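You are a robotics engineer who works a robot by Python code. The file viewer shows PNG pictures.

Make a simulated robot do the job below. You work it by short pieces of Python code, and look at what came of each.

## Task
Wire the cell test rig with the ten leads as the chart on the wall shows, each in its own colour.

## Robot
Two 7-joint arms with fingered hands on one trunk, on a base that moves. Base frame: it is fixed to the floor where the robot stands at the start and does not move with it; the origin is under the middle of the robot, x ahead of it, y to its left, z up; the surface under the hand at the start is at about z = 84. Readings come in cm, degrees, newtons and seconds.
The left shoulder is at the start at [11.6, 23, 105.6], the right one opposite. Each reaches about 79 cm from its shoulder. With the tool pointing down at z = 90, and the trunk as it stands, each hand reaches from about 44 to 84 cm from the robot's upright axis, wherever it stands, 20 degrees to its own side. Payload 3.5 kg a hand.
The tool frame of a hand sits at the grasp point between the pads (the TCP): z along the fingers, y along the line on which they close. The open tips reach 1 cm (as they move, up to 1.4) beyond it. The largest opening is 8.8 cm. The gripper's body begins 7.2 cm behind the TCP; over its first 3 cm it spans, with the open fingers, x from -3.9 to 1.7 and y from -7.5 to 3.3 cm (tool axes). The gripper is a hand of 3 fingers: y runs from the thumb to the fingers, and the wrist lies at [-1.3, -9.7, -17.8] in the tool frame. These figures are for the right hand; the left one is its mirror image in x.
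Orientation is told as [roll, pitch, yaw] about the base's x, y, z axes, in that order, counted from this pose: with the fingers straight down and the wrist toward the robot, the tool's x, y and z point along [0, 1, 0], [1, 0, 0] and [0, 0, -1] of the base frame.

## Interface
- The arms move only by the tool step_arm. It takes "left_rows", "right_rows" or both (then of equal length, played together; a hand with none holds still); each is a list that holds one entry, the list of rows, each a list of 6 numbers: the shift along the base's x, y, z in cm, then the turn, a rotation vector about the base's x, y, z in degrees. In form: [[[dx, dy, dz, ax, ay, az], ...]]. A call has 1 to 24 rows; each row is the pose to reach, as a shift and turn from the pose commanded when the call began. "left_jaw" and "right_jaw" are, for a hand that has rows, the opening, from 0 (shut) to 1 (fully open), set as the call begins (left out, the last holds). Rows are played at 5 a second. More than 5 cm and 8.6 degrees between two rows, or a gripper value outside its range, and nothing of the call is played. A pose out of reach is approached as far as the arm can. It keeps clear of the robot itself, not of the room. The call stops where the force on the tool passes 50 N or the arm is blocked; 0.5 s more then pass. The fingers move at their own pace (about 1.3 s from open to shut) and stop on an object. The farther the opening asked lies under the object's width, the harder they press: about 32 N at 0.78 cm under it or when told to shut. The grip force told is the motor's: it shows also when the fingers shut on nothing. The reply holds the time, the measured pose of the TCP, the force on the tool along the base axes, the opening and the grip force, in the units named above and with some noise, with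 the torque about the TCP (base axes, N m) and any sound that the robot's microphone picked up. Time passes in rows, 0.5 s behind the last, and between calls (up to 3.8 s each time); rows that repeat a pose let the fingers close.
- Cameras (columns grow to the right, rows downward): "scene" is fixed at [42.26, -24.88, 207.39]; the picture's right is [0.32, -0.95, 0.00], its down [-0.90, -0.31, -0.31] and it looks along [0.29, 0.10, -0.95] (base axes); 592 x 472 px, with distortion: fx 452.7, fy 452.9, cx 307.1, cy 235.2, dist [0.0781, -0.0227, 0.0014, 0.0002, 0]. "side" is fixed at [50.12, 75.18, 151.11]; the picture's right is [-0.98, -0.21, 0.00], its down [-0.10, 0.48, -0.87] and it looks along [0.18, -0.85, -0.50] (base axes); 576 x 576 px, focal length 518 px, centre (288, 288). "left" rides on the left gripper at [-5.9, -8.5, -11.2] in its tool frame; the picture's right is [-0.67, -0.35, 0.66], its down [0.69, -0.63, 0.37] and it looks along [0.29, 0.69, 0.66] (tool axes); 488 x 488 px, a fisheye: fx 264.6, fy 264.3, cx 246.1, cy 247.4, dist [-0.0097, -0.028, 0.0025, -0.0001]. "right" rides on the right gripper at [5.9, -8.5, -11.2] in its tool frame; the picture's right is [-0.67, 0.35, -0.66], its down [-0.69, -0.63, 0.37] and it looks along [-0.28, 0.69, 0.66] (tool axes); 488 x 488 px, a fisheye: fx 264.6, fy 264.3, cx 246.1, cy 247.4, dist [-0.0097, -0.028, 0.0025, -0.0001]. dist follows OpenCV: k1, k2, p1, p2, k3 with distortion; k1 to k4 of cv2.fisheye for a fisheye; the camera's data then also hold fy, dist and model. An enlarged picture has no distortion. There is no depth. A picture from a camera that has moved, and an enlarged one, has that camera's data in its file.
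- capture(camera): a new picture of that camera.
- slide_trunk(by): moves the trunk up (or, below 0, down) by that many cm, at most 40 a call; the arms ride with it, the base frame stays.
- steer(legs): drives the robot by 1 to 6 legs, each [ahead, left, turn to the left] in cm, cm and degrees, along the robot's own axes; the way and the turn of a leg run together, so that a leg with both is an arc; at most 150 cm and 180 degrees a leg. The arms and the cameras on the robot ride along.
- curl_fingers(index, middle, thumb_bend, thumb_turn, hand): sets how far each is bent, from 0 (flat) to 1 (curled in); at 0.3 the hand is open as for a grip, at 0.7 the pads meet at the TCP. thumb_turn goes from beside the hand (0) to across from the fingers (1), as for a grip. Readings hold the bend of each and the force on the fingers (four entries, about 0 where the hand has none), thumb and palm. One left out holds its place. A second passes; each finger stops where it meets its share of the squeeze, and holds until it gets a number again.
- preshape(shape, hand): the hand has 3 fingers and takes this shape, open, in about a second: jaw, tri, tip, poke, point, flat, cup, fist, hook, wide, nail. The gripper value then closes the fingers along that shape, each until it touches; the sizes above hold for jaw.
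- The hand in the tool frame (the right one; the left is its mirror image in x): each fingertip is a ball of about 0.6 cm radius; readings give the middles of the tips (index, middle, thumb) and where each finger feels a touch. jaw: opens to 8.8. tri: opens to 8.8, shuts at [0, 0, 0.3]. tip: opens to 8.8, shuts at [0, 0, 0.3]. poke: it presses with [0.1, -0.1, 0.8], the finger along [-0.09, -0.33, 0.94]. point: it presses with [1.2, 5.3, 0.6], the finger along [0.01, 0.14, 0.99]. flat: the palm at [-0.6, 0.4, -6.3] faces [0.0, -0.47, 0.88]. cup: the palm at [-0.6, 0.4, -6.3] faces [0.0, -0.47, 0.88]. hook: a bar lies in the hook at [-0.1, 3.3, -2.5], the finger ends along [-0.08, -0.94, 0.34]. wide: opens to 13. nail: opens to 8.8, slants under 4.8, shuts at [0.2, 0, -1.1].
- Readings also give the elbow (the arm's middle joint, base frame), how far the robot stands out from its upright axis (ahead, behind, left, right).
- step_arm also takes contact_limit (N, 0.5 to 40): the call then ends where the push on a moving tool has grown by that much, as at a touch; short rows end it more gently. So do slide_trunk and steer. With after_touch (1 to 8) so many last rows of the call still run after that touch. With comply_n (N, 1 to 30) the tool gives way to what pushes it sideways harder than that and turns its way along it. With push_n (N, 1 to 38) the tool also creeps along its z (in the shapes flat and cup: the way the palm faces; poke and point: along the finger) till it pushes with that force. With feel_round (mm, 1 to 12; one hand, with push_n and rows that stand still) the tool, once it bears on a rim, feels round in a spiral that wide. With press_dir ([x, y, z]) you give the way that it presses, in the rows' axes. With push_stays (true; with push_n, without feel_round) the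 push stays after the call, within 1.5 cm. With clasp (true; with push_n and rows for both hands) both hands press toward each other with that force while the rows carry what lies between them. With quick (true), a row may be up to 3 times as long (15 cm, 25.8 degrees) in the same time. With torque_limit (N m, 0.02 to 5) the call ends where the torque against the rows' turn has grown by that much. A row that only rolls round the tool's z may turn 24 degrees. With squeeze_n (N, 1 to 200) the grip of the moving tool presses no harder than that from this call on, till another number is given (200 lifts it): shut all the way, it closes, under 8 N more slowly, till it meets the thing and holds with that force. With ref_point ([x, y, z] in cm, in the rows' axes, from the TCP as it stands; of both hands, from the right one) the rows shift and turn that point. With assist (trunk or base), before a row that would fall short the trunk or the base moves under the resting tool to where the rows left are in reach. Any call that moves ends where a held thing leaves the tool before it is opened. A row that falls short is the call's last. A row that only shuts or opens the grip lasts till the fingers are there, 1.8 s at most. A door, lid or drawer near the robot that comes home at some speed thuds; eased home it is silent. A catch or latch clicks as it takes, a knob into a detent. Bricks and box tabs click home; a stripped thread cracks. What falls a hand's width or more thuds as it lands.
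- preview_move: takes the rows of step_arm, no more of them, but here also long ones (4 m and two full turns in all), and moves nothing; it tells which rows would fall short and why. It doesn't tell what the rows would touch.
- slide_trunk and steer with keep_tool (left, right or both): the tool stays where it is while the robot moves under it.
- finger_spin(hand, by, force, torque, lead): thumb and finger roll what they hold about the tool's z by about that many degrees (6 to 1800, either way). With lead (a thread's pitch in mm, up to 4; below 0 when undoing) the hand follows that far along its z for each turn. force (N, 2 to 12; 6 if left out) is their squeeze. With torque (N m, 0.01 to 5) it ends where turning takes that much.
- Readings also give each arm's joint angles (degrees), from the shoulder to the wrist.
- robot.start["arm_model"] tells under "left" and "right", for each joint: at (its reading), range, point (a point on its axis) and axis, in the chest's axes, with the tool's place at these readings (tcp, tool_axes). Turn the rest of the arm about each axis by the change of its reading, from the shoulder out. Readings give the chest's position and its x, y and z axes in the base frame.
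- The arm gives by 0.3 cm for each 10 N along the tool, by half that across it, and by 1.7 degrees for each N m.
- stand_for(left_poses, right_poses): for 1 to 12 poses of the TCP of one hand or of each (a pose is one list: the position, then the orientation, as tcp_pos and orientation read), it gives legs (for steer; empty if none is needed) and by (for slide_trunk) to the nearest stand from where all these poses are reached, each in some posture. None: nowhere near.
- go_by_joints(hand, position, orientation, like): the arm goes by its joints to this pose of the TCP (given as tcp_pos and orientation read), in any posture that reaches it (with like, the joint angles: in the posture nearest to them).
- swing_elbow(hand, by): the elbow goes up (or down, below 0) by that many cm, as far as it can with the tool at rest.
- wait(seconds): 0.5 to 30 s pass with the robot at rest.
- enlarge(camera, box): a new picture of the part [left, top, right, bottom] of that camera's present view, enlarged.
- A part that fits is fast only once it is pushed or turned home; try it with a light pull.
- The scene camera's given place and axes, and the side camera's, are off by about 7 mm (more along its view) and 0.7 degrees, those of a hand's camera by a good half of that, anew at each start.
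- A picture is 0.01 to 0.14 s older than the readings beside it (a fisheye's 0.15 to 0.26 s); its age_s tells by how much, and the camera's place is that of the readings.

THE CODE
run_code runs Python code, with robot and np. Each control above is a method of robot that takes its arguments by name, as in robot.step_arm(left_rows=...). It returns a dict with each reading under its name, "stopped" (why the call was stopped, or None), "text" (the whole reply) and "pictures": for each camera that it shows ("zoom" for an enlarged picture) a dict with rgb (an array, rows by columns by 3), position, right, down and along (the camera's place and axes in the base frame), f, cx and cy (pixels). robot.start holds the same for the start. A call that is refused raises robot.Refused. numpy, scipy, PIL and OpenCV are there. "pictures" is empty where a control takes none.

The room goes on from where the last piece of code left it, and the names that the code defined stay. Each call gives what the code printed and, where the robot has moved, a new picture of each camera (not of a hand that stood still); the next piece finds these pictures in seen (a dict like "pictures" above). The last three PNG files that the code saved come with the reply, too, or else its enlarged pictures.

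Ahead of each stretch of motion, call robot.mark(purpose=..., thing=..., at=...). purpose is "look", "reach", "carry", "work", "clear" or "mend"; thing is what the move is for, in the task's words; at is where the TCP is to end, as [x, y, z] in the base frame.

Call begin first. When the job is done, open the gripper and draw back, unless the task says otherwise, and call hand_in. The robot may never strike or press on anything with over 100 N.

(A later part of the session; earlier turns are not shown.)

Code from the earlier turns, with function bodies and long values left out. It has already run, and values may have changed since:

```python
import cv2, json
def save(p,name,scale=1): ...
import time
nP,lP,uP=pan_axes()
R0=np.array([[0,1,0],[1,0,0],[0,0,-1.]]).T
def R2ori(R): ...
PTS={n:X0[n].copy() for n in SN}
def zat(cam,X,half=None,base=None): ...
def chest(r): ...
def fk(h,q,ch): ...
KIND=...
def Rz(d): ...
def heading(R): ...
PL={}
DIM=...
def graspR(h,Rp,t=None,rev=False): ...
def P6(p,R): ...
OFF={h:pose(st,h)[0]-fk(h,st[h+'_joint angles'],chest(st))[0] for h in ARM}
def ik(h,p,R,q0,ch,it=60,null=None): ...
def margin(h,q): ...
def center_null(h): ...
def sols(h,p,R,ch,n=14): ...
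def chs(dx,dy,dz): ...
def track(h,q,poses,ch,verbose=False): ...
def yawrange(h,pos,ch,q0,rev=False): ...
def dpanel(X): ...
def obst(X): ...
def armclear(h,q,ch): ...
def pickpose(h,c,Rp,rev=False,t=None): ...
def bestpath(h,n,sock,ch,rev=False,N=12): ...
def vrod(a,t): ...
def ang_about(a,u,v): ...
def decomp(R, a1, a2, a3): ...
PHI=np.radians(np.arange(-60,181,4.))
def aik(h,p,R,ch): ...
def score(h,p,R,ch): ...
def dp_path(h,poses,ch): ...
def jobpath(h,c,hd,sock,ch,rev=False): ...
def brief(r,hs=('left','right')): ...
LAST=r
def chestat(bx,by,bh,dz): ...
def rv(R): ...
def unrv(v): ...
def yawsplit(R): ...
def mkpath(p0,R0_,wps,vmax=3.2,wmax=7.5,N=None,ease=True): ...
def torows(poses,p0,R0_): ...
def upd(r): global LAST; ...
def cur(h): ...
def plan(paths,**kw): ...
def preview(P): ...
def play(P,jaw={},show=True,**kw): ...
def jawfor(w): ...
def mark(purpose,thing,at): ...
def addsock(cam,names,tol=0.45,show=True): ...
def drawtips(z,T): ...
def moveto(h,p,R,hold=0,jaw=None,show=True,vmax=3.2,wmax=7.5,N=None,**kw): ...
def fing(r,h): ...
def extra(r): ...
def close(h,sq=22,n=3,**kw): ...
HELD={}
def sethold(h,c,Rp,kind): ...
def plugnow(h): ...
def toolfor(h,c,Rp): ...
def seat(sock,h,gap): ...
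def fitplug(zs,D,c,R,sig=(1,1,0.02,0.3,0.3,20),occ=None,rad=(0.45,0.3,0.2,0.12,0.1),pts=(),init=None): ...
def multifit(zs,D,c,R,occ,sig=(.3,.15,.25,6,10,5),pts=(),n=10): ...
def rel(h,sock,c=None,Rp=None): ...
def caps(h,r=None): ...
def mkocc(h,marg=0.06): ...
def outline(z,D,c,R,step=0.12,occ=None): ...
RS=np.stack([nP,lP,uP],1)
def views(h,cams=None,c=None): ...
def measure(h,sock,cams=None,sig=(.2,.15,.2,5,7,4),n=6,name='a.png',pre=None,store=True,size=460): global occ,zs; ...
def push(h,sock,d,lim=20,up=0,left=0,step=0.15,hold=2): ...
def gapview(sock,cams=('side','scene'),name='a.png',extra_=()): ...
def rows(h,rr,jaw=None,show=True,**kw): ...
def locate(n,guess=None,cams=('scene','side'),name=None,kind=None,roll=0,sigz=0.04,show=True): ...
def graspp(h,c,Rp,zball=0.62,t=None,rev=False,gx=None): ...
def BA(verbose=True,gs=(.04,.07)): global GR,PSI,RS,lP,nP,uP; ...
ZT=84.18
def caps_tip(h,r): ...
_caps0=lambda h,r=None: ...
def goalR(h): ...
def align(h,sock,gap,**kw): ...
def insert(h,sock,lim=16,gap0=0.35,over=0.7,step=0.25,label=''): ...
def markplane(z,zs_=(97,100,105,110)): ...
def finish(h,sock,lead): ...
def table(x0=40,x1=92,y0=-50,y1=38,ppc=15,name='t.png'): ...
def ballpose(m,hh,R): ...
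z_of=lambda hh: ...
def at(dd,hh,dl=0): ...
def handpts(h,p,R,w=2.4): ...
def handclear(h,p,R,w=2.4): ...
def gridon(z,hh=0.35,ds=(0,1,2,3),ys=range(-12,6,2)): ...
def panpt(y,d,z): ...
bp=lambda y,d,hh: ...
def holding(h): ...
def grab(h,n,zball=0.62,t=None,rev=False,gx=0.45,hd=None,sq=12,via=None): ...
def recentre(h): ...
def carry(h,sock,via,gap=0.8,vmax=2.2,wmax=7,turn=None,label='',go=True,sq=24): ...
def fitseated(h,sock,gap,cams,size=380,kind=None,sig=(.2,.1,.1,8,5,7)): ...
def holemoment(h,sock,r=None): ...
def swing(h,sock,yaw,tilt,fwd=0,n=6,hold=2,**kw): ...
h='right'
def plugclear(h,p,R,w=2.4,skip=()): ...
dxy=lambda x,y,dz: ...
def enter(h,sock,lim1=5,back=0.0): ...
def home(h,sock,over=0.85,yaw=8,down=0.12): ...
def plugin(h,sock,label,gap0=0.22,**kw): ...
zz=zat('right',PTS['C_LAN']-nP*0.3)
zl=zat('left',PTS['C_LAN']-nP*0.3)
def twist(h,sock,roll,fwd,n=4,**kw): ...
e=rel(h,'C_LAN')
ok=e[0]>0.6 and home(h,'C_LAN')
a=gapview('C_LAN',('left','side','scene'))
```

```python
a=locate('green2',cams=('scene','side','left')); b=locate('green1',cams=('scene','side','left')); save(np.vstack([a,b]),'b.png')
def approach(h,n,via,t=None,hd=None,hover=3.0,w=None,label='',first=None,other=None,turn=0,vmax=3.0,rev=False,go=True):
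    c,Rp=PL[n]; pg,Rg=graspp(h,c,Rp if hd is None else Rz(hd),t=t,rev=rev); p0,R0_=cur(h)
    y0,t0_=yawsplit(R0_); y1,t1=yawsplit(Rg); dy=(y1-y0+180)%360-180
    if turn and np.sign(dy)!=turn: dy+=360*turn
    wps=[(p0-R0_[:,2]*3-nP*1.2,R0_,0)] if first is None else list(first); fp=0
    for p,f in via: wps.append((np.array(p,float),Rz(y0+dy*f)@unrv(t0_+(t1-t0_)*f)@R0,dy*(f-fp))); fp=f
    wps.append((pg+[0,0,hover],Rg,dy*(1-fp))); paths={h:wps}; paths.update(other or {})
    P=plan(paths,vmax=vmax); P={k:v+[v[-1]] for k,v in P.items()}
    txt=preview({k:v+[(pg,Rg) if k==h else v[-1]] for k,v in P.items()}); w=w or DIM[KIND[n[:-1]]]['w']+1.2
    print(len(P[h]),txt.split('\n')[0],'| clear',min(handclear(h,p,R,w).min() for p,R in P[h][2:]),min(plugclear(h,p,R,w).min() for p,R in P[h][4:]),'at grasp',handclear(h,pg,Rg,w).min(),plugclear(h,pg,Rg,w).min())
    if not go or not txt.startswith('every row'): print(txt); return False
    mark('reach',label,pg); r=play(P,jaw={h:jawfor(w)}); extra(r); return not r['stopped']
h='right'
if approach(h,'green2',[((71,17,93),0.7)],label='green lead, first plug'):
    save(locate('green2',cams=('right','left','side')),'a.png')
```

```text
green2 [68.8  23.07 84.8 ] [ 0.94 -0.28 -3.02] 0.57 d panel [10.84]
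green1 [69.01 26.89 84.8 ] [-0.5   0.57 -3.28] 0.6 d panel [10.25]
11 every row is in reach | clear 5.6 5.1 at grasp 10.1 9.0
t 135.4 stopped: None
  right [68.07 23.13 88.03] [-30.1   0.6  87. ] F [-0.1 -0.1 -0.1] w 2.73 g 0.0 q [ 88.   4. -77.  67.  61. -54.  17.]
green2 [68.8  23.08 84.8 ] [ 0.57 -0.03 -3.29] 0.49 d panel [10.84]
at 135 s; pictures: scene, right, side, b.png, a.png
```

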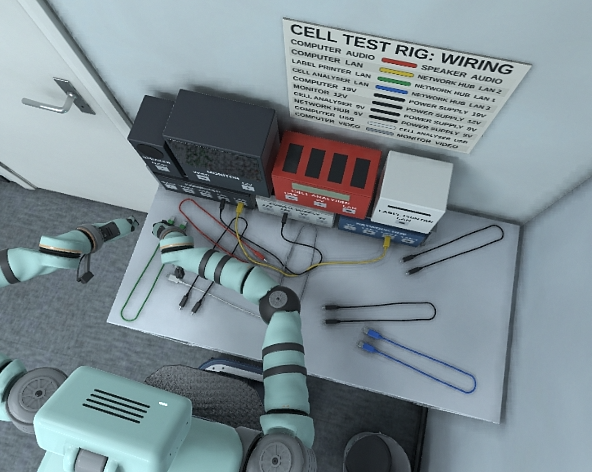

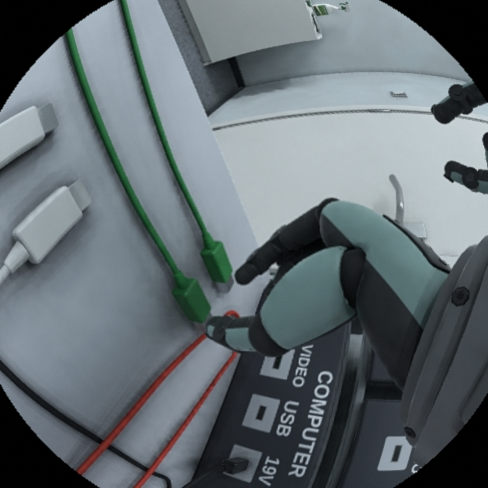

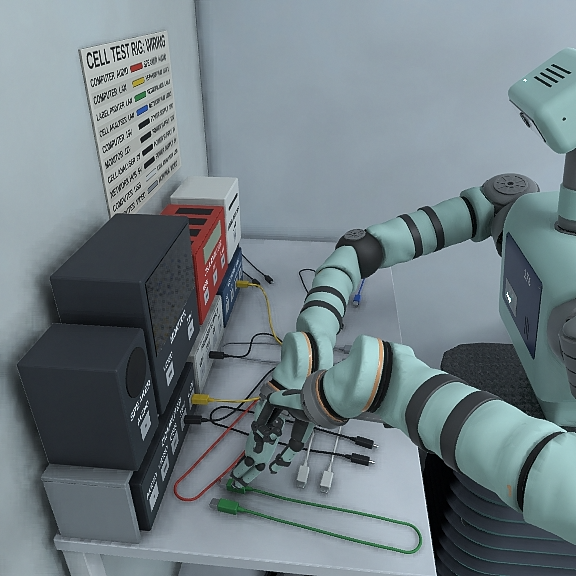

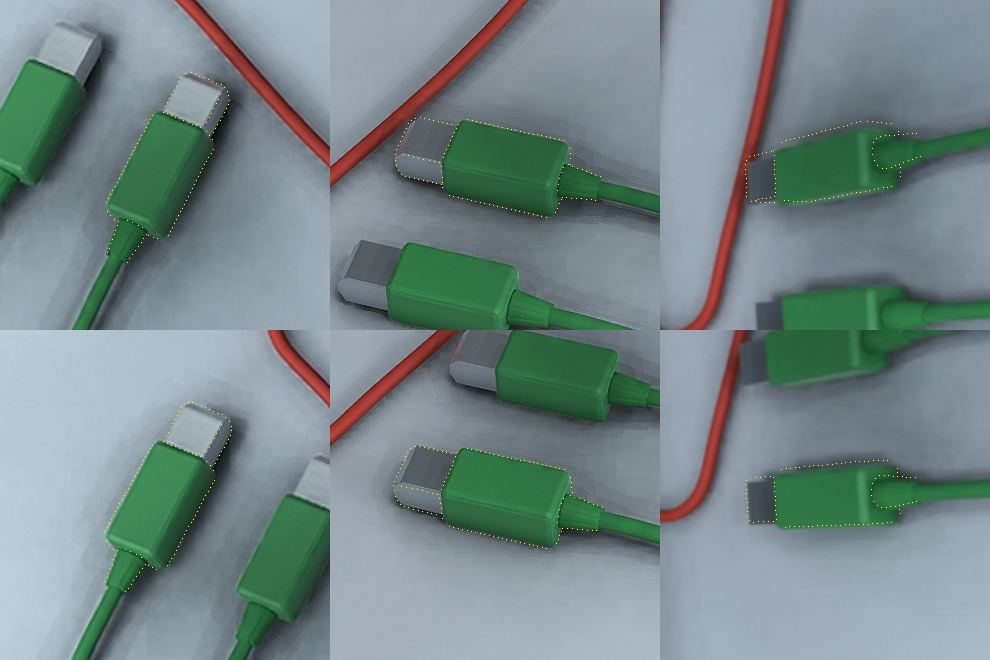

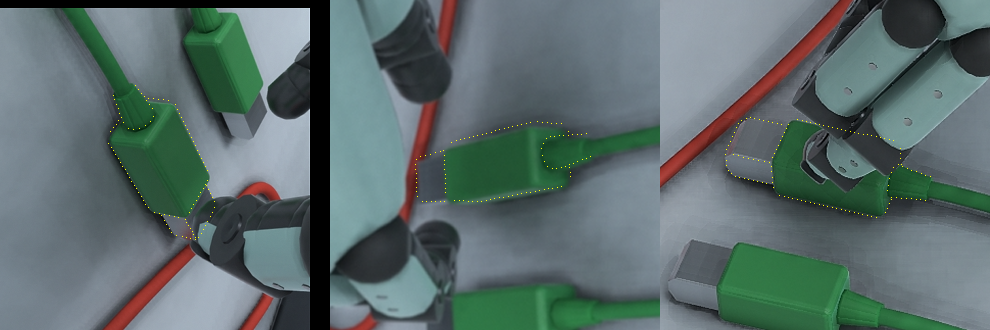

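```python
def fromtips(h):
    """roll, yaw and side offset of the held plug from the line through the fingertips"""
    T=np.array(LAST[h+'_fingertips']); H=HELD[h]; n=T[0]-T[2]; n/=np.linalg.norm(n); l=H['R'][:,1]; n=n*np.sign(n@l)
    ax=np.cross(l,n); s=np.linalg.norm(ax); Rr=unrv(ax/max(s,1e-9)*np.degrees(np.arcsin(s))*0.7); m=(T[0]+T[2])/2
    H['R']=Rr@H['R']; c=m+Rr@(H['c']-m); l=H['R'][:,1]; H['c']=c-l*((c-m)@l)
_outline1=outline
def outline(z,D,c,R,step=0.12,occ=None):
    o=_outline1(z,D,c,R,step,occ); return o
ok=grab(h,'green2')
if ok:
    r=rows(h,[[0,0,0.3],[0,0,1.0]],jaw=0.0,squeeze_n=24,show=False); fromtips(h); p0=cur(h)[0]
    if holding(h) and carry(h,'H_1',[(p0+[-1.5,-1.5,6],0.0),((63,10,105),0.2),((69,-14,104),0.6),((77.5,-27,93),1.0)],vmax=3.2,label='green lead to NETWORK HUB LAN 1'):
        fromtips(h); measure(h,'H_1',cams=['right','side','scene'],size=420,sig=(.3,.15,.2,4,8,5),n=8); table(x0=40,x1=88,y0=-42,y1=36,ppc=16);
```

```text
t 137.1 stopped: None
  right [68.36 23.08 85.14] [-29.5  -0.3  86.6] F [-0.5 -0.4  0. ] w 2.73 g 0.1 q [ 85.   3. -78.  63.  57. -50.  16.]
  tips [[0.04, 2.0, 0.33], [-0.73, -0.29, -3.95], [0.05, -2.0, 0.3]] ff [0.6, 0.0, 0.1, 0.0, 0.1, 0.0] M [0.02, -0.01, 0.0] | base z [84.84 88.94 84.84]
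  off by [-0.15  0.04 -0.1 ]
  corrected, off by [-0.01  0.11  0.07] None
t 138.8 stopped: None
  right [68.18 23.02 85.01] [-30.2   0.   86.7] F [0.3 0.1 3. ] w 0.55 g 8.5 q [ 85.   3. -78.  64.  56. -51.  17.]
  tips [[0.03, 1.25, 0.32], [-0.73, -0.29, -3.95], [-0.17, -1.09, 0.4]] ff [4.0, 0.1, 0.0, 0.0, 2.4, 0.0] M [0.03, -0.03, 0.03] | base z [84.72 88.79 84.75]
  holding: True span 2.34 skew x,z [ 0.2  -0.08]
  holding: True span 2.25 skew x,z [0.16 0.08]
28 every row is in reach hand clear 3.3
t 146.7 stopped: None
  right [ 80.42 -28.17  88.3 ] [-30.1  -2.7  94.1] F [0.1 0.3 1.1] w 1.19 g 10.5 q [ 53.  68. -48.  78. 132. -55. -81.]
  tips [[0.0, 1.13, 0.3], [-0.72, -0.23, -4.99], [0.0, -1.09, 0.16]] ff [10.3, 0.1, 0.0, 0.1, 10.3, 0.0] M [0.0, 0.01, -0.02] | base z [88.09 92.96 88.11]
  holding: True span 2.22 skew x,z [0.   0.14]
   fits [(np.float64(0.68), [0.03, 0.23, 0.1, -1.05, -4.68, 0.5]), (np.float64(0.68), [0.03, 0.23, 0.1, -1.13, -4.72, 0.43]), (np.float64(0.67), [0.03, 0.23, 0.1, -1.23, -4.74, 0.44])]
  tip to H_1 (in,left,up) [-0.94 -0.09  0.26] plug roll/pitch(down+)/yaw [-1.36 -4.62 -1.8 ]
at 147 s; pictures: scene, right, side, a.png, t.png
```

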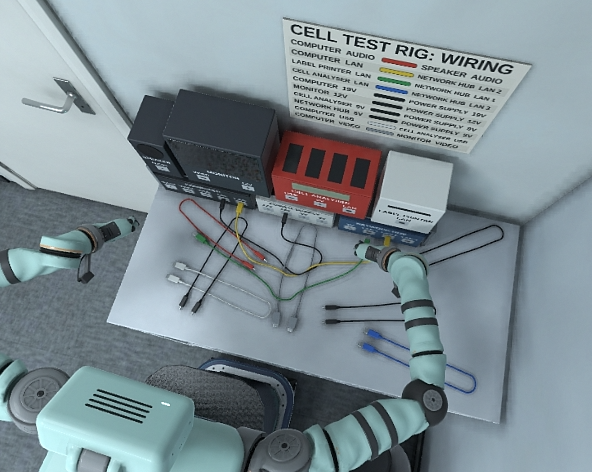

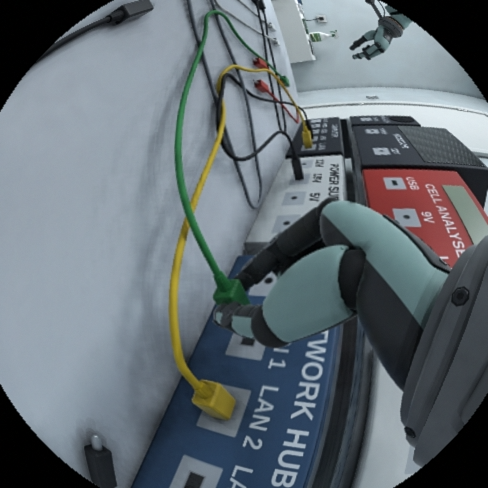

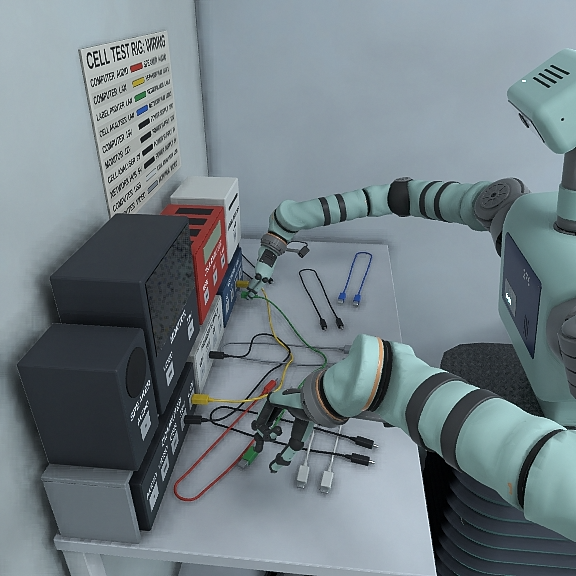

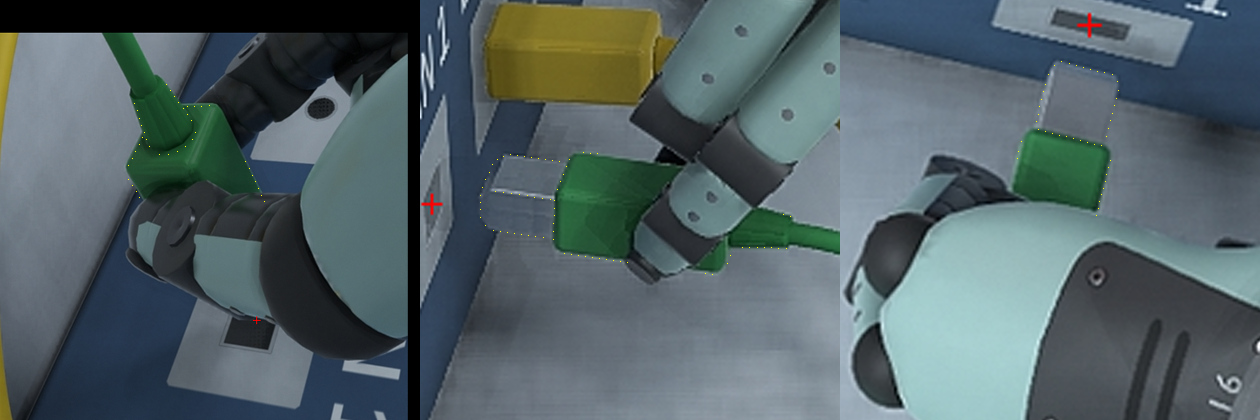

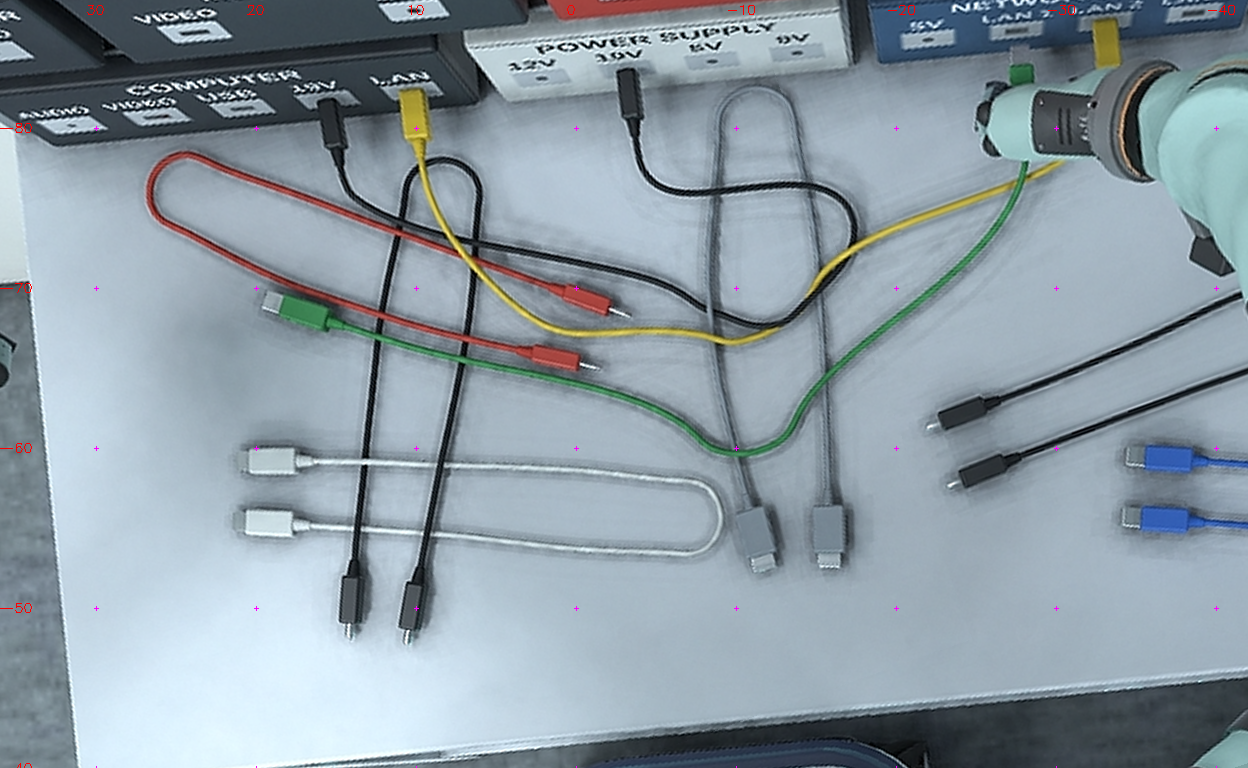

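```python
def doplug(h,sock,lead,label,cams=('side','scene'),**kw):
    ok=plugin(h,sock,label,**kw); print('SNAP' if ok else 'no snap')
    save(gapview(sock,(h,)+tuple(cams)),'a.png')
    if ok: finish(h,sock,lead)
    return ok
ok=doplug(h,'H_1','green','green lead into NETWORK HUB LAN 1')
if ok:
    a=locate('green1',guess=(68.5,17,70),cams=('scene','left')); save(a,'b.png')
```

```text
tip to H_1 (in,left,up) [-0.01  0.12  0.09] plug roll/pitch(down+)/yaw [-0.26 -0.32  0.  ]
  tip to H_1 (in,left,up) [ 0.6  -0.17  0.03] plug roll/pitch(down+)/yaw [-0.26 -0.32  0.1 ]
  entry F [-4.96  1.6   0.2 ] None
  tip to H_1 (in,left,up) [ 0.6  -0.17  0.03] plug roll/pitch(down+)/yaw [-0.26 -0.32  0.1 ]
t 151.6 stopped: None
  right [ 83.25 -28.23  88.3 ] [-25.7  -3.8 104. ] F [-17.8   1.3   1.3] w 1.24 g 24.2 q [ 63.  56. -48.  52. 144. -81. -89.]
  > heard: snap
  F in panel axes [-17.58   3.07   1.3 ]
  tips [[0.14, 1.3, 0.31], [-0.75, -0.25, -4.87], [0.26, -0.78, 0.17]] ff [26.5, 0.1, 0.0, 0.0, 22.0, 0.0] M [0.04, 0.02, 0.02] | base z [88.05 92.99 87.98]
  tip to H_1 (in,left,up) [ 1.79  0.17 -0.  ] plug roll/pitch(down+)/yaw [-0.26 -0.22  8.31]
  moment at hole [  3.04   1.4  -12.99]
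SNAP
  pull [2.32 1.07 0.4 ] moved [-0.24  0.03 -0.01]
t 154.3 stopped: None
  right [ 82.77 -28.42  88.16] [-25.9  -3.9 103.6] F [0.1 0.  0. ] w 2.58 g 0.1 q [ 61.  58. -47.  56. 143. -79. -88.]
green1 [68.54 17.41 84.81] [-1.47  2.16 72.  ] 0.33 d panel [11.66]
at 154 s; pictures: scene, right, side, a.png, b.png
```

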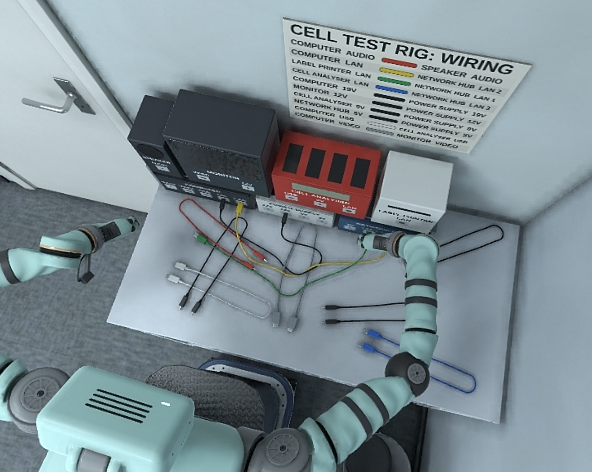

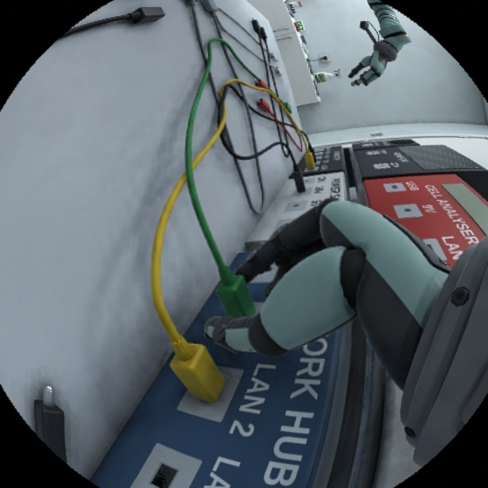

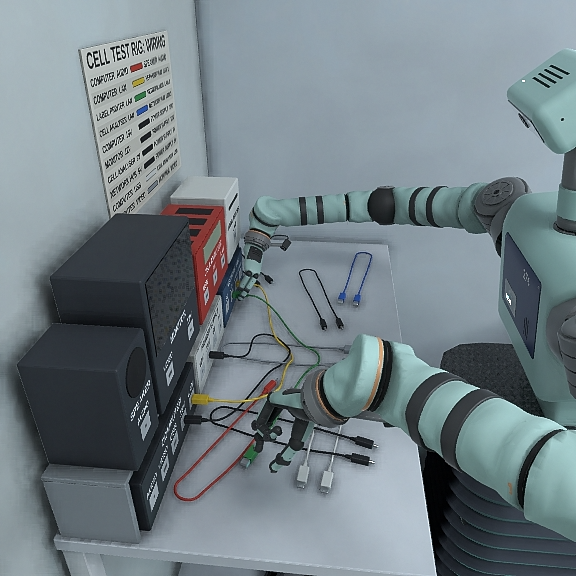

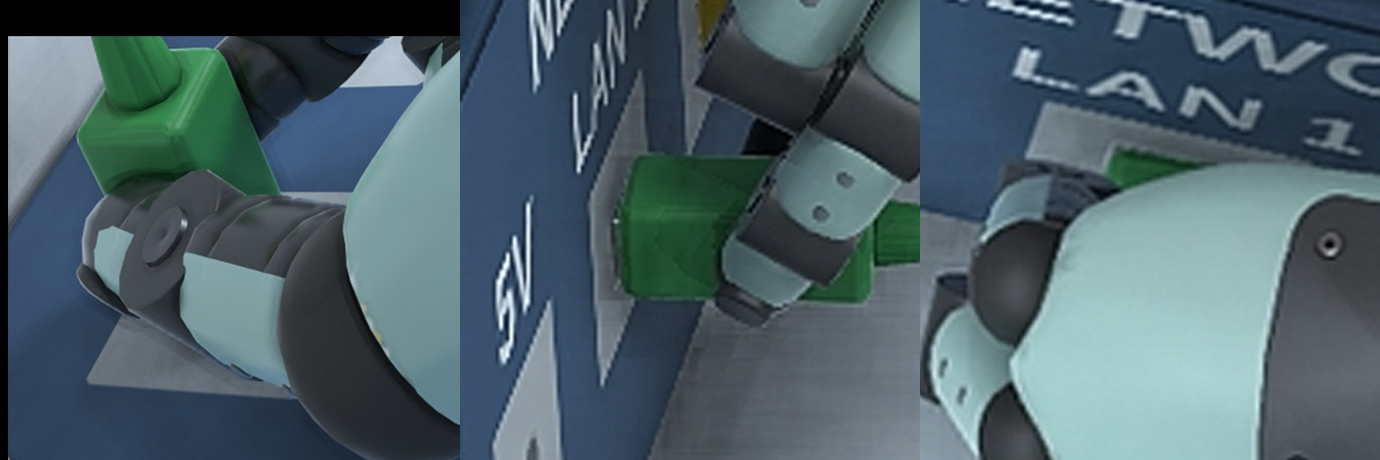

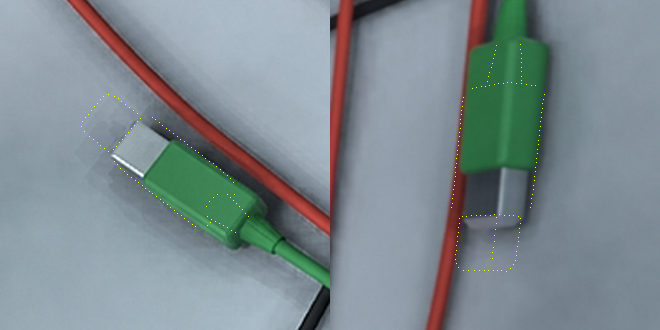

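```python
for n in ['kD1','kD2','kC1','kC2','blue1','blue2']:
    try: locate(n,cams=('side',) if n[1]=='D' else ('scene','side'),sigz=0.02)
    except Exception as e: print(n,e)
locate('green1',guess=(68.2,16.3,72),cams=('scene','left'))
def posem(h,p,R,ch):
    s=score(h,p,R,ch); return {b:(int(v[0].max()),int(np.degrees(PHI[v[0].argmax()]))) for b,v in s.items() if v[0].max()>0}
for dz in (10,5):
    ch=chestat(17.5,-3.13,5.7,dz); print('dz',dz)
    for n in ('kD2','kD1'):
        for t in (0,15,30):
            c,Rp=PL[n]; pg,Rg=graspp(h,c,Rz(heading(Rp)-180),t=t,gx=0)
            out={}
            for tgt,hd in [((63,-29),115),((68,-34),80)]:
                p2,R2=graspp(h,np.r_[tgt,0],Rz(hd-180),t=t,gx=0); out[tgt]={k:v[:3] for k,v in dp_path(h,mkpath(pg,Rg,[(p2,R2)]),ch).items()}
            print(' ',n,t,posem(h,pg,Rg,ch),handclear(h,pg,Rg).min(),plugclear(h,pg,Rg).min(),out)
    for n,s in [('green1','LP'),('kC1','H_5'),('kC2','P_5'),('kC1','P_5'),('blue1','H_3'),('blue2','A_LAN')]:
        print(' ',n,s,{k:v[:3] for k,v in jobpath(h,PL[n][0],heading(PL[n][1]),s,ch).items()})
```

```text
kD1 [ 82.34 -40.1   84.78] [  0.06   0.39 132.73] 0.56 d panel [3.67]
kD2 [ 79.38 -42.54  84.78] [  0.24  -0.73 129.76] 0.8 d panel [6.86]
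kC1 [ 62.08 -24.22  84.77] [ -0.15  -1.36 110.56] 0.74 d panel [22.24]
kC2 [ 58.51 -25.43  84.77] [ -1.53  -0.84 111.41] 0.69 d panel [25.92]
blue1 [ 59.25 -37.03  84.79] [-2.6  -0.12 86.27] 0.73 d panel [26.33]
blue2 [ 55.47 -36.78  84.8 ] [-2.63 -0.21 86.29] 0.74 d panel [30.08]
green1 [68.24 16.41 84.79] [-1.36  0.42 74.52] 0.58 d panel [12.06]
dz 10
  kD2 0 {'A': (59, 20), 'B': (59, 112)} 2.8 5.4 {(63, -29): {'A': (18, -28, -8), 'B': (13, -59, -16)}, (68, -34): {'A': (25, 20, 0), 'B': (14, -44, -8)}}
  kD2 15 {'A': (66, 40), 'B': (41, 72)} 3.2 4.8 {(63, -29): {'A': (12, -8, 0), 'B': (10, -48, -12)}, (68, -34): {'A': (25, 88, 32), 'B': (14, -40, -8)}}
  kD2 30 {'A': (55, 28), 'B': (22, 80)} 3.6 4.4 {(63, -29): {'A': (10, 16, 4), 'B': (8, -40, -12)}, (68, -34): {'A': (28, 76, 32), 'B': (9, -44, -12)}}
  kD1 0 {'A': (49, -8), 'B': (49, 64)} -0.4 2.9 {(63, -29): {'A': (18, -20, -8), 'B': (13, -59, -12)}, (68, -34): {'A': (25, 12, 0), 'B': (15, -52, -8)}}
  kD1 15 {'A': (68, 48), 'B': (45, 119)} 0.1 2.3 {(63, -29): {'A': (12, -8, -8), 'B': (10, -56, -12)}, (68, -34): {'A': (25, 44, 0), 'B': (13, -44, -4)}}
  kD1 30 {'A': (61, 40), 'B': (25, 80)} 0.5 1.6 {(63, -29): {'A': (10, 0, 4), 'B': (8, -44, -12)}, (68, -34): {'A': (28, 84, 36), 'B': (10, -44, -4)}}
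  green1 LP {}
  kC1 H_5 {'rB-': (48, 116, 116)}
  kC2 P_5 {'rA-': (1, 92, 76), 'rB-': (47, 112, 68)}
  kC1 P_5 {'rB-': (48, 116, 112)}
  blue1 H_3 {'rB-': (44, 119, 48)}
  blue2 A_LAN {'rB-': (44, 108, 112)}
dz 5
  kD2 0 {'A': (65, 40), 'B': (55, 116)} 2.8 5.4 {(63, -29): {'A': (9, 28, 4), 'B': (6, 56, 56)}, (68, -34): {'A': (16, 36, 20)}}
  kD2 15 {'A': (55, 32), 'B': (40, 72)} 3.2 4.8 {(63, -29): {'A': (3, 32, -8)}, (68, -34): {'A': (15, 116, 124)}}
  kD2 30 {'A': (44, 36), 'B': (23, 80)} 3.6 4.4 {(63, -29): {}, (68, -34): {'A': (18, 124, 128)}}
  kD1 0 {'A': (64, 36), 'B': (57, 112)} -0.4 2.9 {(63, -29): {'A': (9, 24, 4), 'B': (6, 56, 56)}, (68, -34): {'A': (16, 40, 20)}}
  kD1 15 {'A': (61, 28), 'B': (42, 72)} 0.1 2.3 {(63, -29): {'A': (3, 32, -8)}, (68, -34): {'A': (15, 112, 124)}}
  kD1 30 {'A': (50, 40), 'B': (25, 80)} 0.5 1.6 {(63, -29): {}, (68, -34): {'A': (18, 124, 128), 'B': (0, 128, 136)}}
  green1 LP {'rA-': (30, 56, 20), 'rB-': (36, 104, 59)}
  kC1 H_5 {'rB-': (47, 112, 112)}
  kC2 P_5 {'rB-': (39, 104, 64)}
  kC1 P_5 {'rB-': (43, 112, 68)}
  blue1 H_3 {'rB-': (51, 116, 104)}
  blue2 A_LAN {'rB-': (38, 100, 52)}
at 154 s; pictures: 725_zoom.png, 727_zoom.png, 729_zoom.png
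```

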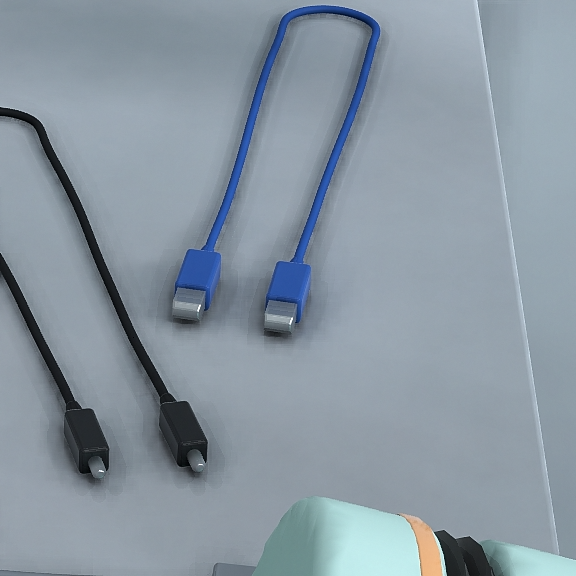

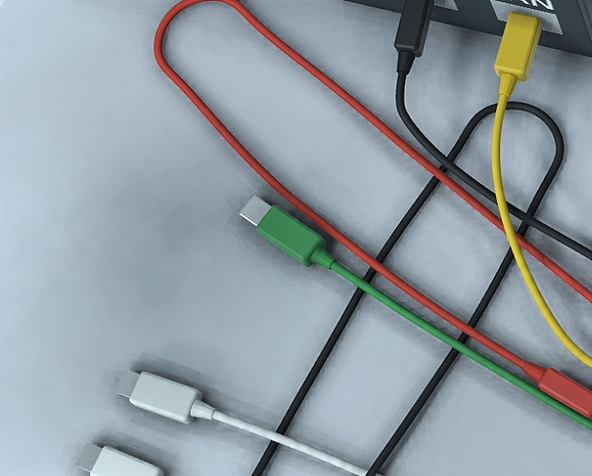

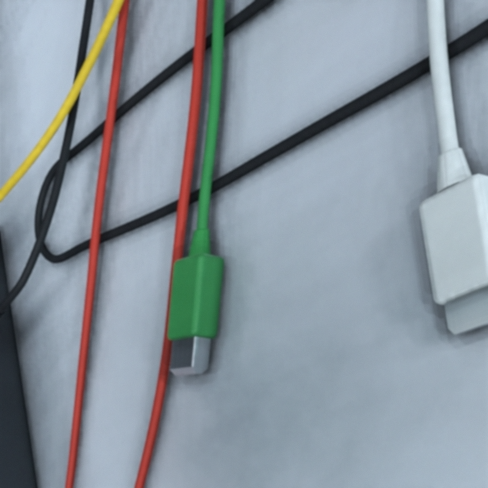

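```python
ch=chest(LAST); OFF[h]=cur(h)[0]-fk(h,LAST['right_joint angles'],ch)[0]; print(OFF)
for tgt,hd,t in [((62,-28),150,0),((62,-28),140,10),((64,-30),140,0)]:
    c,Rp=PL['kD2']; pg,Rg=graspp(h,c,Rz(heading(Rp)-180),t=t,gx=0); p2,R2=graspp(h,np.r_[tgt,0],Rz(hd-180),t=t,gx=0)
    print(tgt,hd,t,{k:v[:3] for k,v in dp_path(h,mkpath(pg,Rg,[(p2,R2)]),ch).items()},{k:v[:3] for k,v in jobpath(h,np.r_[tgt,84.8],hd,'P_9',ch).items()})
approach(h,'kC1',[((72,-27,97),0.15)],label='',go=False)
def qsol(h,p,R,b,phi,ch=None):
    s=score(h,p,R,ch or chest(LAST))[b]; i=np.argmin(np.abs(np.degrees(PHI)-phi)); return s[1][i],s[0][i]
def jointpath(h,qa,qb,n=12):
    for s in np.linspace(0,1,n):
        q=qa+(qb-qa)*s; p,R,Pj,_=fk(h,q,chest(LAST)); p=p+OFF[h]; X,r_=handpts(h,p,R); t,d=obst(X)
        print('   ',p.round(),R2ori(R).round(),'table',(t-r_).min().round(1),'dev',(d-r_).min().round(1))
c,Rp=PL['kC1']; pg,Rg=graspp(h,c,Rp)
for ph in (80,100,116):
    print(ph,qsol(h,np.array([70.,-27,96]),graspR(h,RS,35),'A',ph),qsol(h,pg+[0,0,8],Rg,'B',ph))
qa=qsol(h,np.array([70.,-27,96]),graspR(h,RS,35),'A',70)[0]; qb=qsol(h,pg+[0,0,8],Rg,'B',110)[0]; jointpath(h,qa,qb)
```

```text
{'left': array([ 0.39, -0.02, -0.5 ]), 'right': array([ 0.34,  0.03, -0.4 ])}
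(62, -28) 150 0 {'A': (27, -8, 12), 'B': (27, 56, 56)} {'rB-': (36, 124, 119), 'rA+': (1, -59, -28)}
(62, -28) 140 10 {'A': (17, -12, -8), 'B': (17, 59, 64)} {'rB-': (38, 119, 119)}
(64, -30) 140 0 {'A': (29, -12, 8), 'B': (29, 59, 59)} {'rB-': (36, 124, 119)}
19 right hand would fall short: row 11, 12, 13, 14, 15, 16, 17, 18, 19, 20 (row 11: joint 5 at its end (1 is at the shoulder); short by 0.3 cm and 2.0 degrees; another posture of the arm reaches the last pose; with assist the robot looks for a place from which the rows are in reach) | clear 5.2 7.8 at grasp 5.2 5.9
right hand would fall short: row 11, 12, 13, 14, 15, 16, 17, 18, 19, 20 (row 11: joint 5 at its end (1 is at the shoulder); short by 0.3 cm and 2.0 degrees; another posture of the arm reaches the last pose; with assist the robot looks for a place from which the rows are in reach)
right fingertips at the last pose, as now bent (base frame): [[60.2, -25.2, 84.7], [62.9, -25.8, 88.9], [64.0, -23.8, 84.8]]
80 (array([ 22.05,  76.46, -14.32, 113.31, 113.33, -56.84, -61.64]), np.float64(30.687866914495615)) (array([  60.79,   59.84,  -49.45,   83.71, -134.32,  159.39,  -52.75]), np.float64(4.605283603041187))
100 (array([ 42.15,  90.86, -44.57, 113.31, 123.92, -37.44, -74.48]), np.float64(30.687866914495615)) (array([  77.36,   65.78,  -76.6 ,   83.71, -101.49,  133.16,  -39.47]), np.float64(30.84112547117877))
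116 (array([  94.38,   94.7 , -104.67,  113.31,  145.17,  -24.51,  -96.04]), np.float64(18.826105131574764)) (array([  93.15,   66.02, -100.67,   83.71,  -83.07,  120.06,  -38.84]), np.float64(43.94214010320917))
    [ 69. -28.  93.] [-35.   0.  96.] table 7.8 dev 14.9
    [ 75. -28.  95.] [-47.  -1.  87.] table 9.5 dev 8.4
    [ 80. -26.  98.] [-61.  -4.  84.] table 11.5 dev 3.3
    [ 83. -24. 102.] [-76.  -6.  88.] table 11.6 dev 0.3
    [ 83. -20. 106.] [-91.  -6.  97.] table 12.3 dev -0.4
    [ 81. -16. 108.] [-102.   -1.  110.] table 13.1 dev 0.7
    [ 77. -11. 108.] [-107.    8.  126.] table 13.5 dev 3.7
    [ 73.  -9. 105.] [-103.   17.  143.] table 13.0 dev 7.1
    [ 68.  -9. 101.] [-90.  23. 164.] table 12.0 dev 7.4
    [ 65. -12.  96.] [ -71.   22. -176.] table 10.0 dev 6.9
    [ 63. -18.  92.] [ -50.   13. -163.] table 6.9 dev 5.9
    [ 63. -25.  92.] [ -30.    0. -159.] table 6.3 dev 4.9
at 154 s; pictures: scene, side
```

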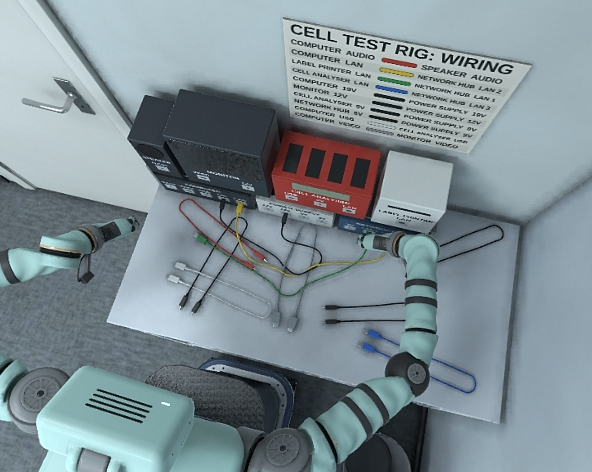

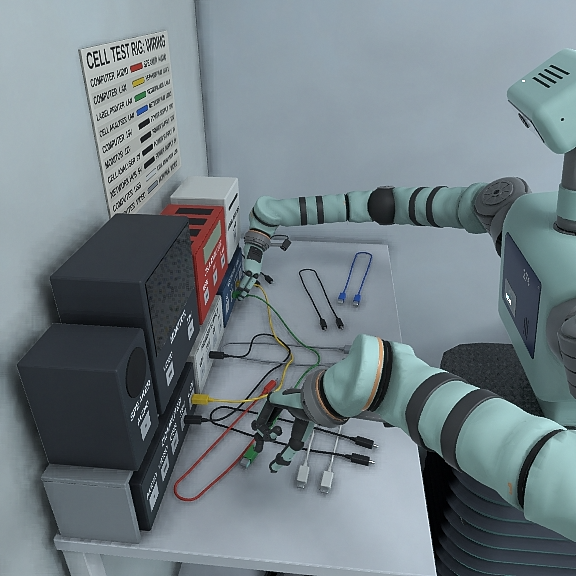

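```python
def search_path(h,tail,first,cands,vmax=3.0):
    good=[]
    for p,hd,t in cands:
        R=graspR(h,Rz(hd),t); wps=list(first)+[(np.array(p,float),R)]+tail
        P=plan({h:wps},vmax=vmax); txt=preview(P); ok=txt.startswith('every')
        print(p,hd,t,len(P[h]),'OK' if ok else txt[:110].replace('\n',' '))
        if ok: good.append((len(P[h]),wps))
    return sorted(good,key=lambda a:a[0])
p0,R0_=cur(h); first=[(p0-R0_[:,2]*3-nP*1.2,R0_)]
tail=[(pg+[2,0,7],graspR(h,Rz(70))),(pg+[0,0,3],Rg),(pg,Rg)]
t0=time.time()
good=search_path(h,tail,first,[((70,-27,95),hd,t) for hd,t in [(-10,35),(-10,50),(-25,35),(-25,50),(-40,40),(-40,55),(-20,65)]]); print(time.time()-t0)
```

```text
(70, -27, 95) -10 35 25 right hand would fall short: row 18, 19, 20, 21, 22, 23, 24 (row 18: joint 5 at its end (1 is at the shoulder)
(70, -27, 95) -10 50 26 right hand would fall short: row 19, 20, 21, 22, 23, 24 (row 19: joint 5 at its end (1 is at the shoulder); sh
(70, -27, 95) -25 35 29 right hand would fall short: row 19, 20, 21, 22, 23, 24 (row 19: joint 5 at its end (1 is at the shoulder); sh
(70, -27, 95) -25 50 30 right hand would fall short: row 19, 20, 21, 22, 23, 24 (row 19: joint 5 at its end (1 is at the shoulder); sh
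(70, -27, 95) -40 40 33 right hand would fall short: row 20, 21, 22, 23, 24 (row 20: joint 5 at its end (1 is at the shoulder); short 
(70, -27, 95) -40 55 34 right hand would fall short: row 20, 21, 22, 23, 24 (row 20: joint 5 at its end (1 is at the shoulder); short 
(70, -27, 95) -20 65 31 right hand would fall short: row 20, 21, 22, 23, 24 (row 20: joint 5 at its end (1 is at the shoulder); short 
5.2039666175842285
at 154 s; pictures: scene, side
```

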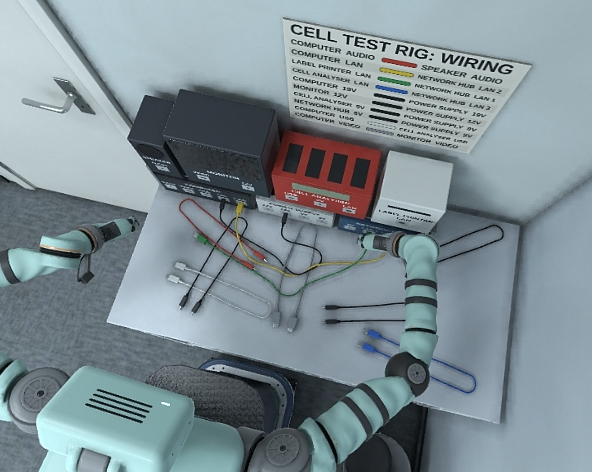

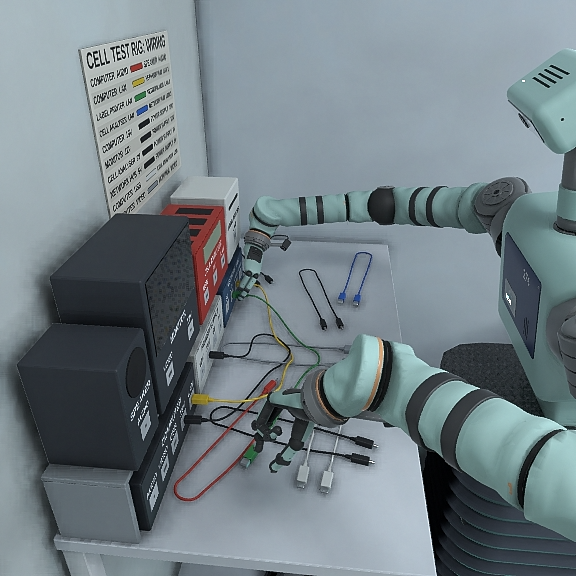

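```python
def curphi(h):
    r=aik(h,*cur(h),chest(LAST)); return np.degrees(PHI[np.argmin(np.linalg.norm(r[1]-LAST[h+'_elbow'],axis=1))])
print('phi now',curphi(h))
def fkpose(h,q): p,R,_,_=fk(h,q,chest(LAST)); return p+OFF[h],R
def crosspath(h,pmid,phi,j5,j7,amp=28,sgn=1):
    # arm posture whose straight-wrist pose puts the TCP at pmid
    R=graspR(h,Rz(0),35)
    for _ in range(8):
        s=score(h,np.array(pmid,float),R,chest(LAST)); b=list(s)[0]; q=s[b][1][np.argmin(np.abs(np.degrees(PHI)-phi))].copy(); q[4:]=[j5,0,j7]; R=fkpose(h,q)[1]
    out=[]
    for a in (-amp,-amp/2,0,amp/2,amp):
        qq=q.copy(); qq[5]=a*sgn; out.append(fkpose(h,qq))
    return out
res=[]
for phi in (60,75,90):
    for j5,j7 in [(60,-10),(30,10),(90,-40)]:
        cp=crosspath(h,(69,-27,98),phi,j5,j7)
        P=plan({h:first+cp+tail},vmax=3.2); txt=preview(P); ok=txt.startswith('every')
        print(phi,j5,j7,len(P[h]),[R2ori(R).round().tolist() for p,R in cp[::2]],'OK' if ok else txt[28:100].replace('\n',' '))
        if ok: res.append((len(P[h]),phi,j5,j7))
save(np.zeros((8,8,3),np.uint8),'a.png')
```

```text
phi now 76.0
60 60 -10 54 [[-12.0, -35.0, 38.0], [7.0, -60.0, 19.0], [73.0, -71.0, -46.0]] OK
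60 30 10 51 [[-25.0, -35.0, 36.0], [-13.0, -60.0, 36.0], [44.0, -82.0, -11.0]] OK
60 90 -40 55 [[-13.0, -40.0, 50.0], [7.0, -60.0, 19.0], [59.0, -65.0, -42.0]]  row 22, 23, 24 (row 22: joint 5 at its end (1 is at the shoulder); shor
75 60 -10 48 [[-24.0, -24.0, 51.0], [-15.0, -51.0, 45.0], [22.0, -75.0, 11.0]] OK
75 30 10 46 [[-37.0, -24.0, 50.0], [-29.0, -49.0, 57.0], [-22.0, -74.0, 62.0]] OK
75 90 -40 49 [[-22.0, -27.0, 62.0], [-15.0, -51.0, 45.0], [21.0, -70.0, -0.0]]  row 22, 23, 24 (row 22: joint 5 at its end (1 is at the shoulder); shor
90 60 -10 44 [[-31.0, -14.0, 59.0], [-25.0, -42.0, 58.0], [-12.0, -69.0, 48.0]] OK
90 30 10 42 [[-44.0, -14.0, 57.0], [-36.0, -38.0, 67.0], [-32.0, -62.0, 77.0]] OK
90 90 -40 46 [[-27.0, -16.0, 70.0], [-25.0, -42.0, 58.0], [-9.0, -66.0, 34.0]] OK
at 154 s; pictures: scene, side, a.png
```

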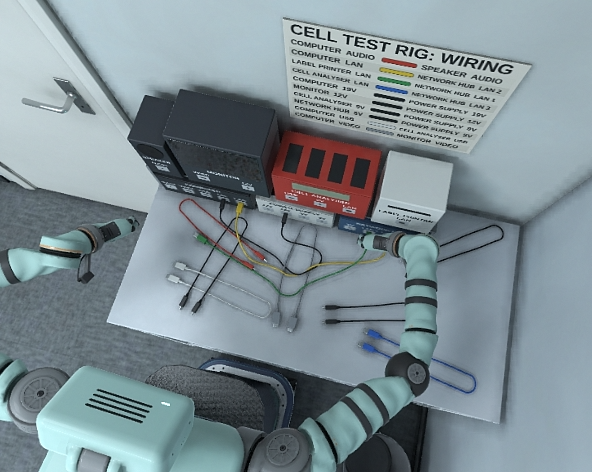

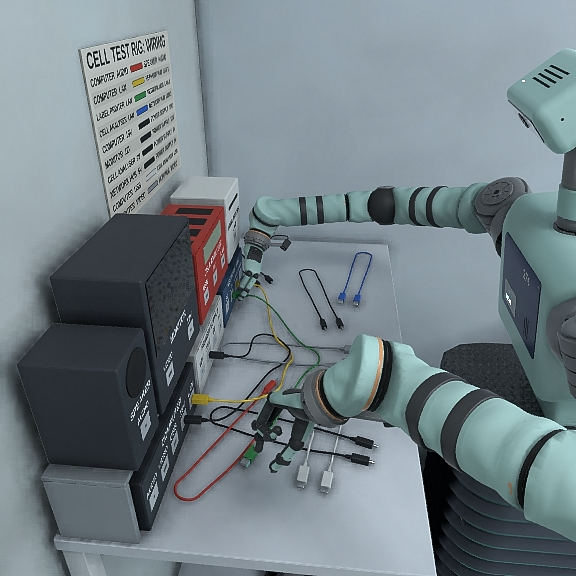

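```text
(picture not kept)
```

```python
res=[]; tail=[(pg+[3,0,8],graspR(h,Rz(65),35)),(pg+[0,0,3],Rg)]
for phi in (90,100,110):
    for j5,j7 in [(30,20),(10,40),(45,15),(20,15)]:
        cp=crosspath(h,(70,-27,97),phi,j5,j7,amp=14)[::2]
        P=plan({h:first+cp+tail},vmax=3.2,wmax=8); txt=preview({h:P[h]+[(pg,Rg)]}); ok=txt.startswith('every')
        cl=min(handclear(h,p,R).min() for p,R in P[h][3:]); tz=min((handpts(h,p,R)[0][:,2]-handpts(h,p,R)[1]-ZT).min() for p,R in P[h][3:-5])
        print(phi,j5,j7,len(P[h]),[R2ori(R).round().tolist() for p,R in cp],ok,cl,round(tz,1))
        if ok and cl>2 and tz>4: res.append((len(P[h]),phi,j5,j7,P))
res.sort(key=lambda a:a[:4]); print([a[:4] for a in res])
```

```text
90 30 20 36 [[-30.0, -30.0, 54.0], [-24.0, -41.0, 57.0], [-18.0, -53.0, 59.0]] True 5.2 5.1
90 10 40 36 [[-32.0, -33.0, 53.0], [-24.0, -41.0, 57.0], [-16.0, -50.0, 60.0]] True 5.2 5.8
90 45 15 39 [[-19.0, -31.0, 47.0], [-11.0, -43.0, 46.0], [-2.0, -56.0, 43.0]] True 5.2 4.4
90 20 15 34 [[-45.0, -24.0, 65.0], [-41.0, -35.0, 70.0], [-38.0, -46.0, 76.0]] True 5.2 5.7
100 30 20 33 [[-36.0, -19.0, 63.0], [-31.0, -30.0, 67.0], [-25.0, -42.0, 70.0]] True 5.2 5.9
100 10 40 33 [[-39.0, -22.0, 62.0], [-31.0, -30.0, 67.0], [-22.0, -39.0, 71.0]] True 5.2 6.4
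100 45 15 35 [[-27.0, -21.0, 56.0], [-20.0, -34.0, 58.0], [-14.0, -46.0, 58.0]] True 5.2 5.3
100 20 15 30 [[-49.0, -12.0, 72.0], [-44.0, -23.0, 78.0], [-40.0, -34.0, 84.0]] True 5.2 6.3
110 30 20 30 [[-40.0, -11.0, 67.0], [-34.0, -22.0, 72.0], [-28.0, -34.0, 75.0]] True 5.2 6.3
110 10 40 30 [[-42.0, -15.0, 67.0], [-34.0, -22.0, 72.0], [-25.0, -31.0, 76.0]] True 5.2 6.9
110 45 15 33 [[-31.0, -14.0, 62.0], [-25.0, -26.0, 64.0], [-19.0, -38.0, 65.0]] True 5.2 5.8
110 20 15 28 [[-51.0, -4.0, 76.0], [-45.0, -15.0, 82.0], [-40.0, -26.0, 88.0]] True 5.2 6.7
[(28, 110, 20, 15), (30, 100, 20, 15), (30, 110, 10, 40), (30, 110, 30, 20), (33, 100, 10, 40), (33, 100, 30, 20), (33, 110, 45, 15), (34, 90, 20, 15), (35, 100, 45, 15), (36, 90, 10, 40), (36, 90, 30, 20), (39, 90, 45, 15)]
at 154 s; pictures: scene, side
```

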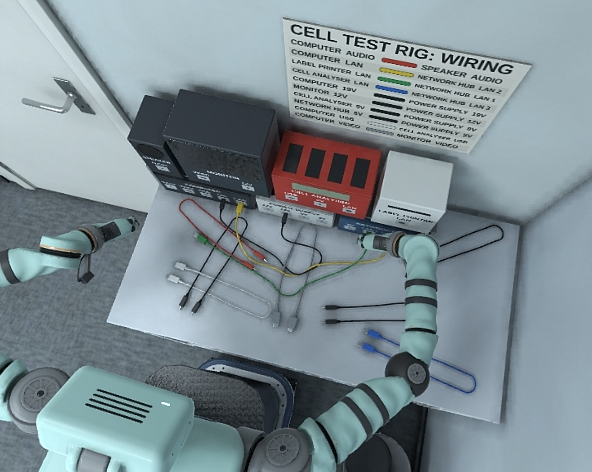

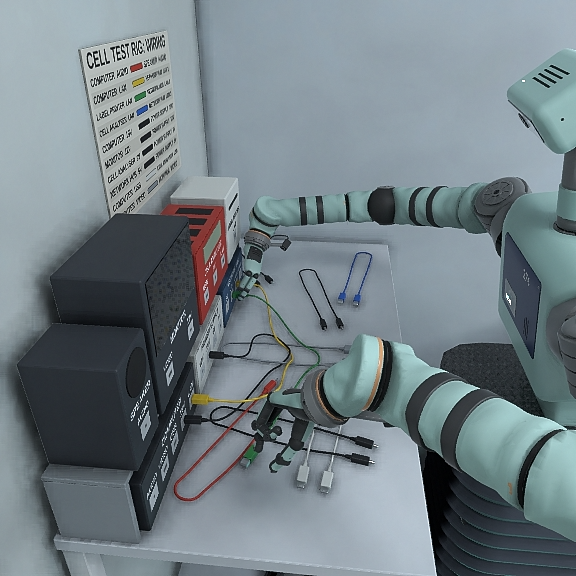

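```python
P=[a for a in res if a[1:4]==(110,30,20)][0][4]; full=P[h]+[P[h][-1]]
mark('reach','black lead for 5V, first plug',pg)
r=play({h:full[:22]},jaw={h:jawfor(2.45)})
if r['right_joint angles'][5]>20 and not r['stopped']:
    base=full[21]; r=upd(robot.step_arm(right_rows=[torows(full[22:],*base)])); brief(r,[h]); extra(r)
    save(locate('kC1',cams=('right','side')),'a.png')
```

```text
t 159.2 stopped: None
  right [ 65.44 -24.62  93.72] [-34.5  -1.4 145. ] F [-0.4 -0.1  0.1] w 2.37 g 0.0 q [ 76.  84. -83.  97. -52.  77.  14.]
t 161.1 stopped: None
  right [ 62.26 -24.78  88.08] [ -29.9   -0.3 -159.2] F [-0.2  0.4  0.6] w 2.37 g 0.0 q [ 86.  63. -97.  82. -86. 117. -37.]
kC1 [ 62.25 -24.41  84.67] [ -0.69   1.74 115.12] 0.54 d panel [22.09]
at 161 s; pictures: scene, right, side, a.png
```

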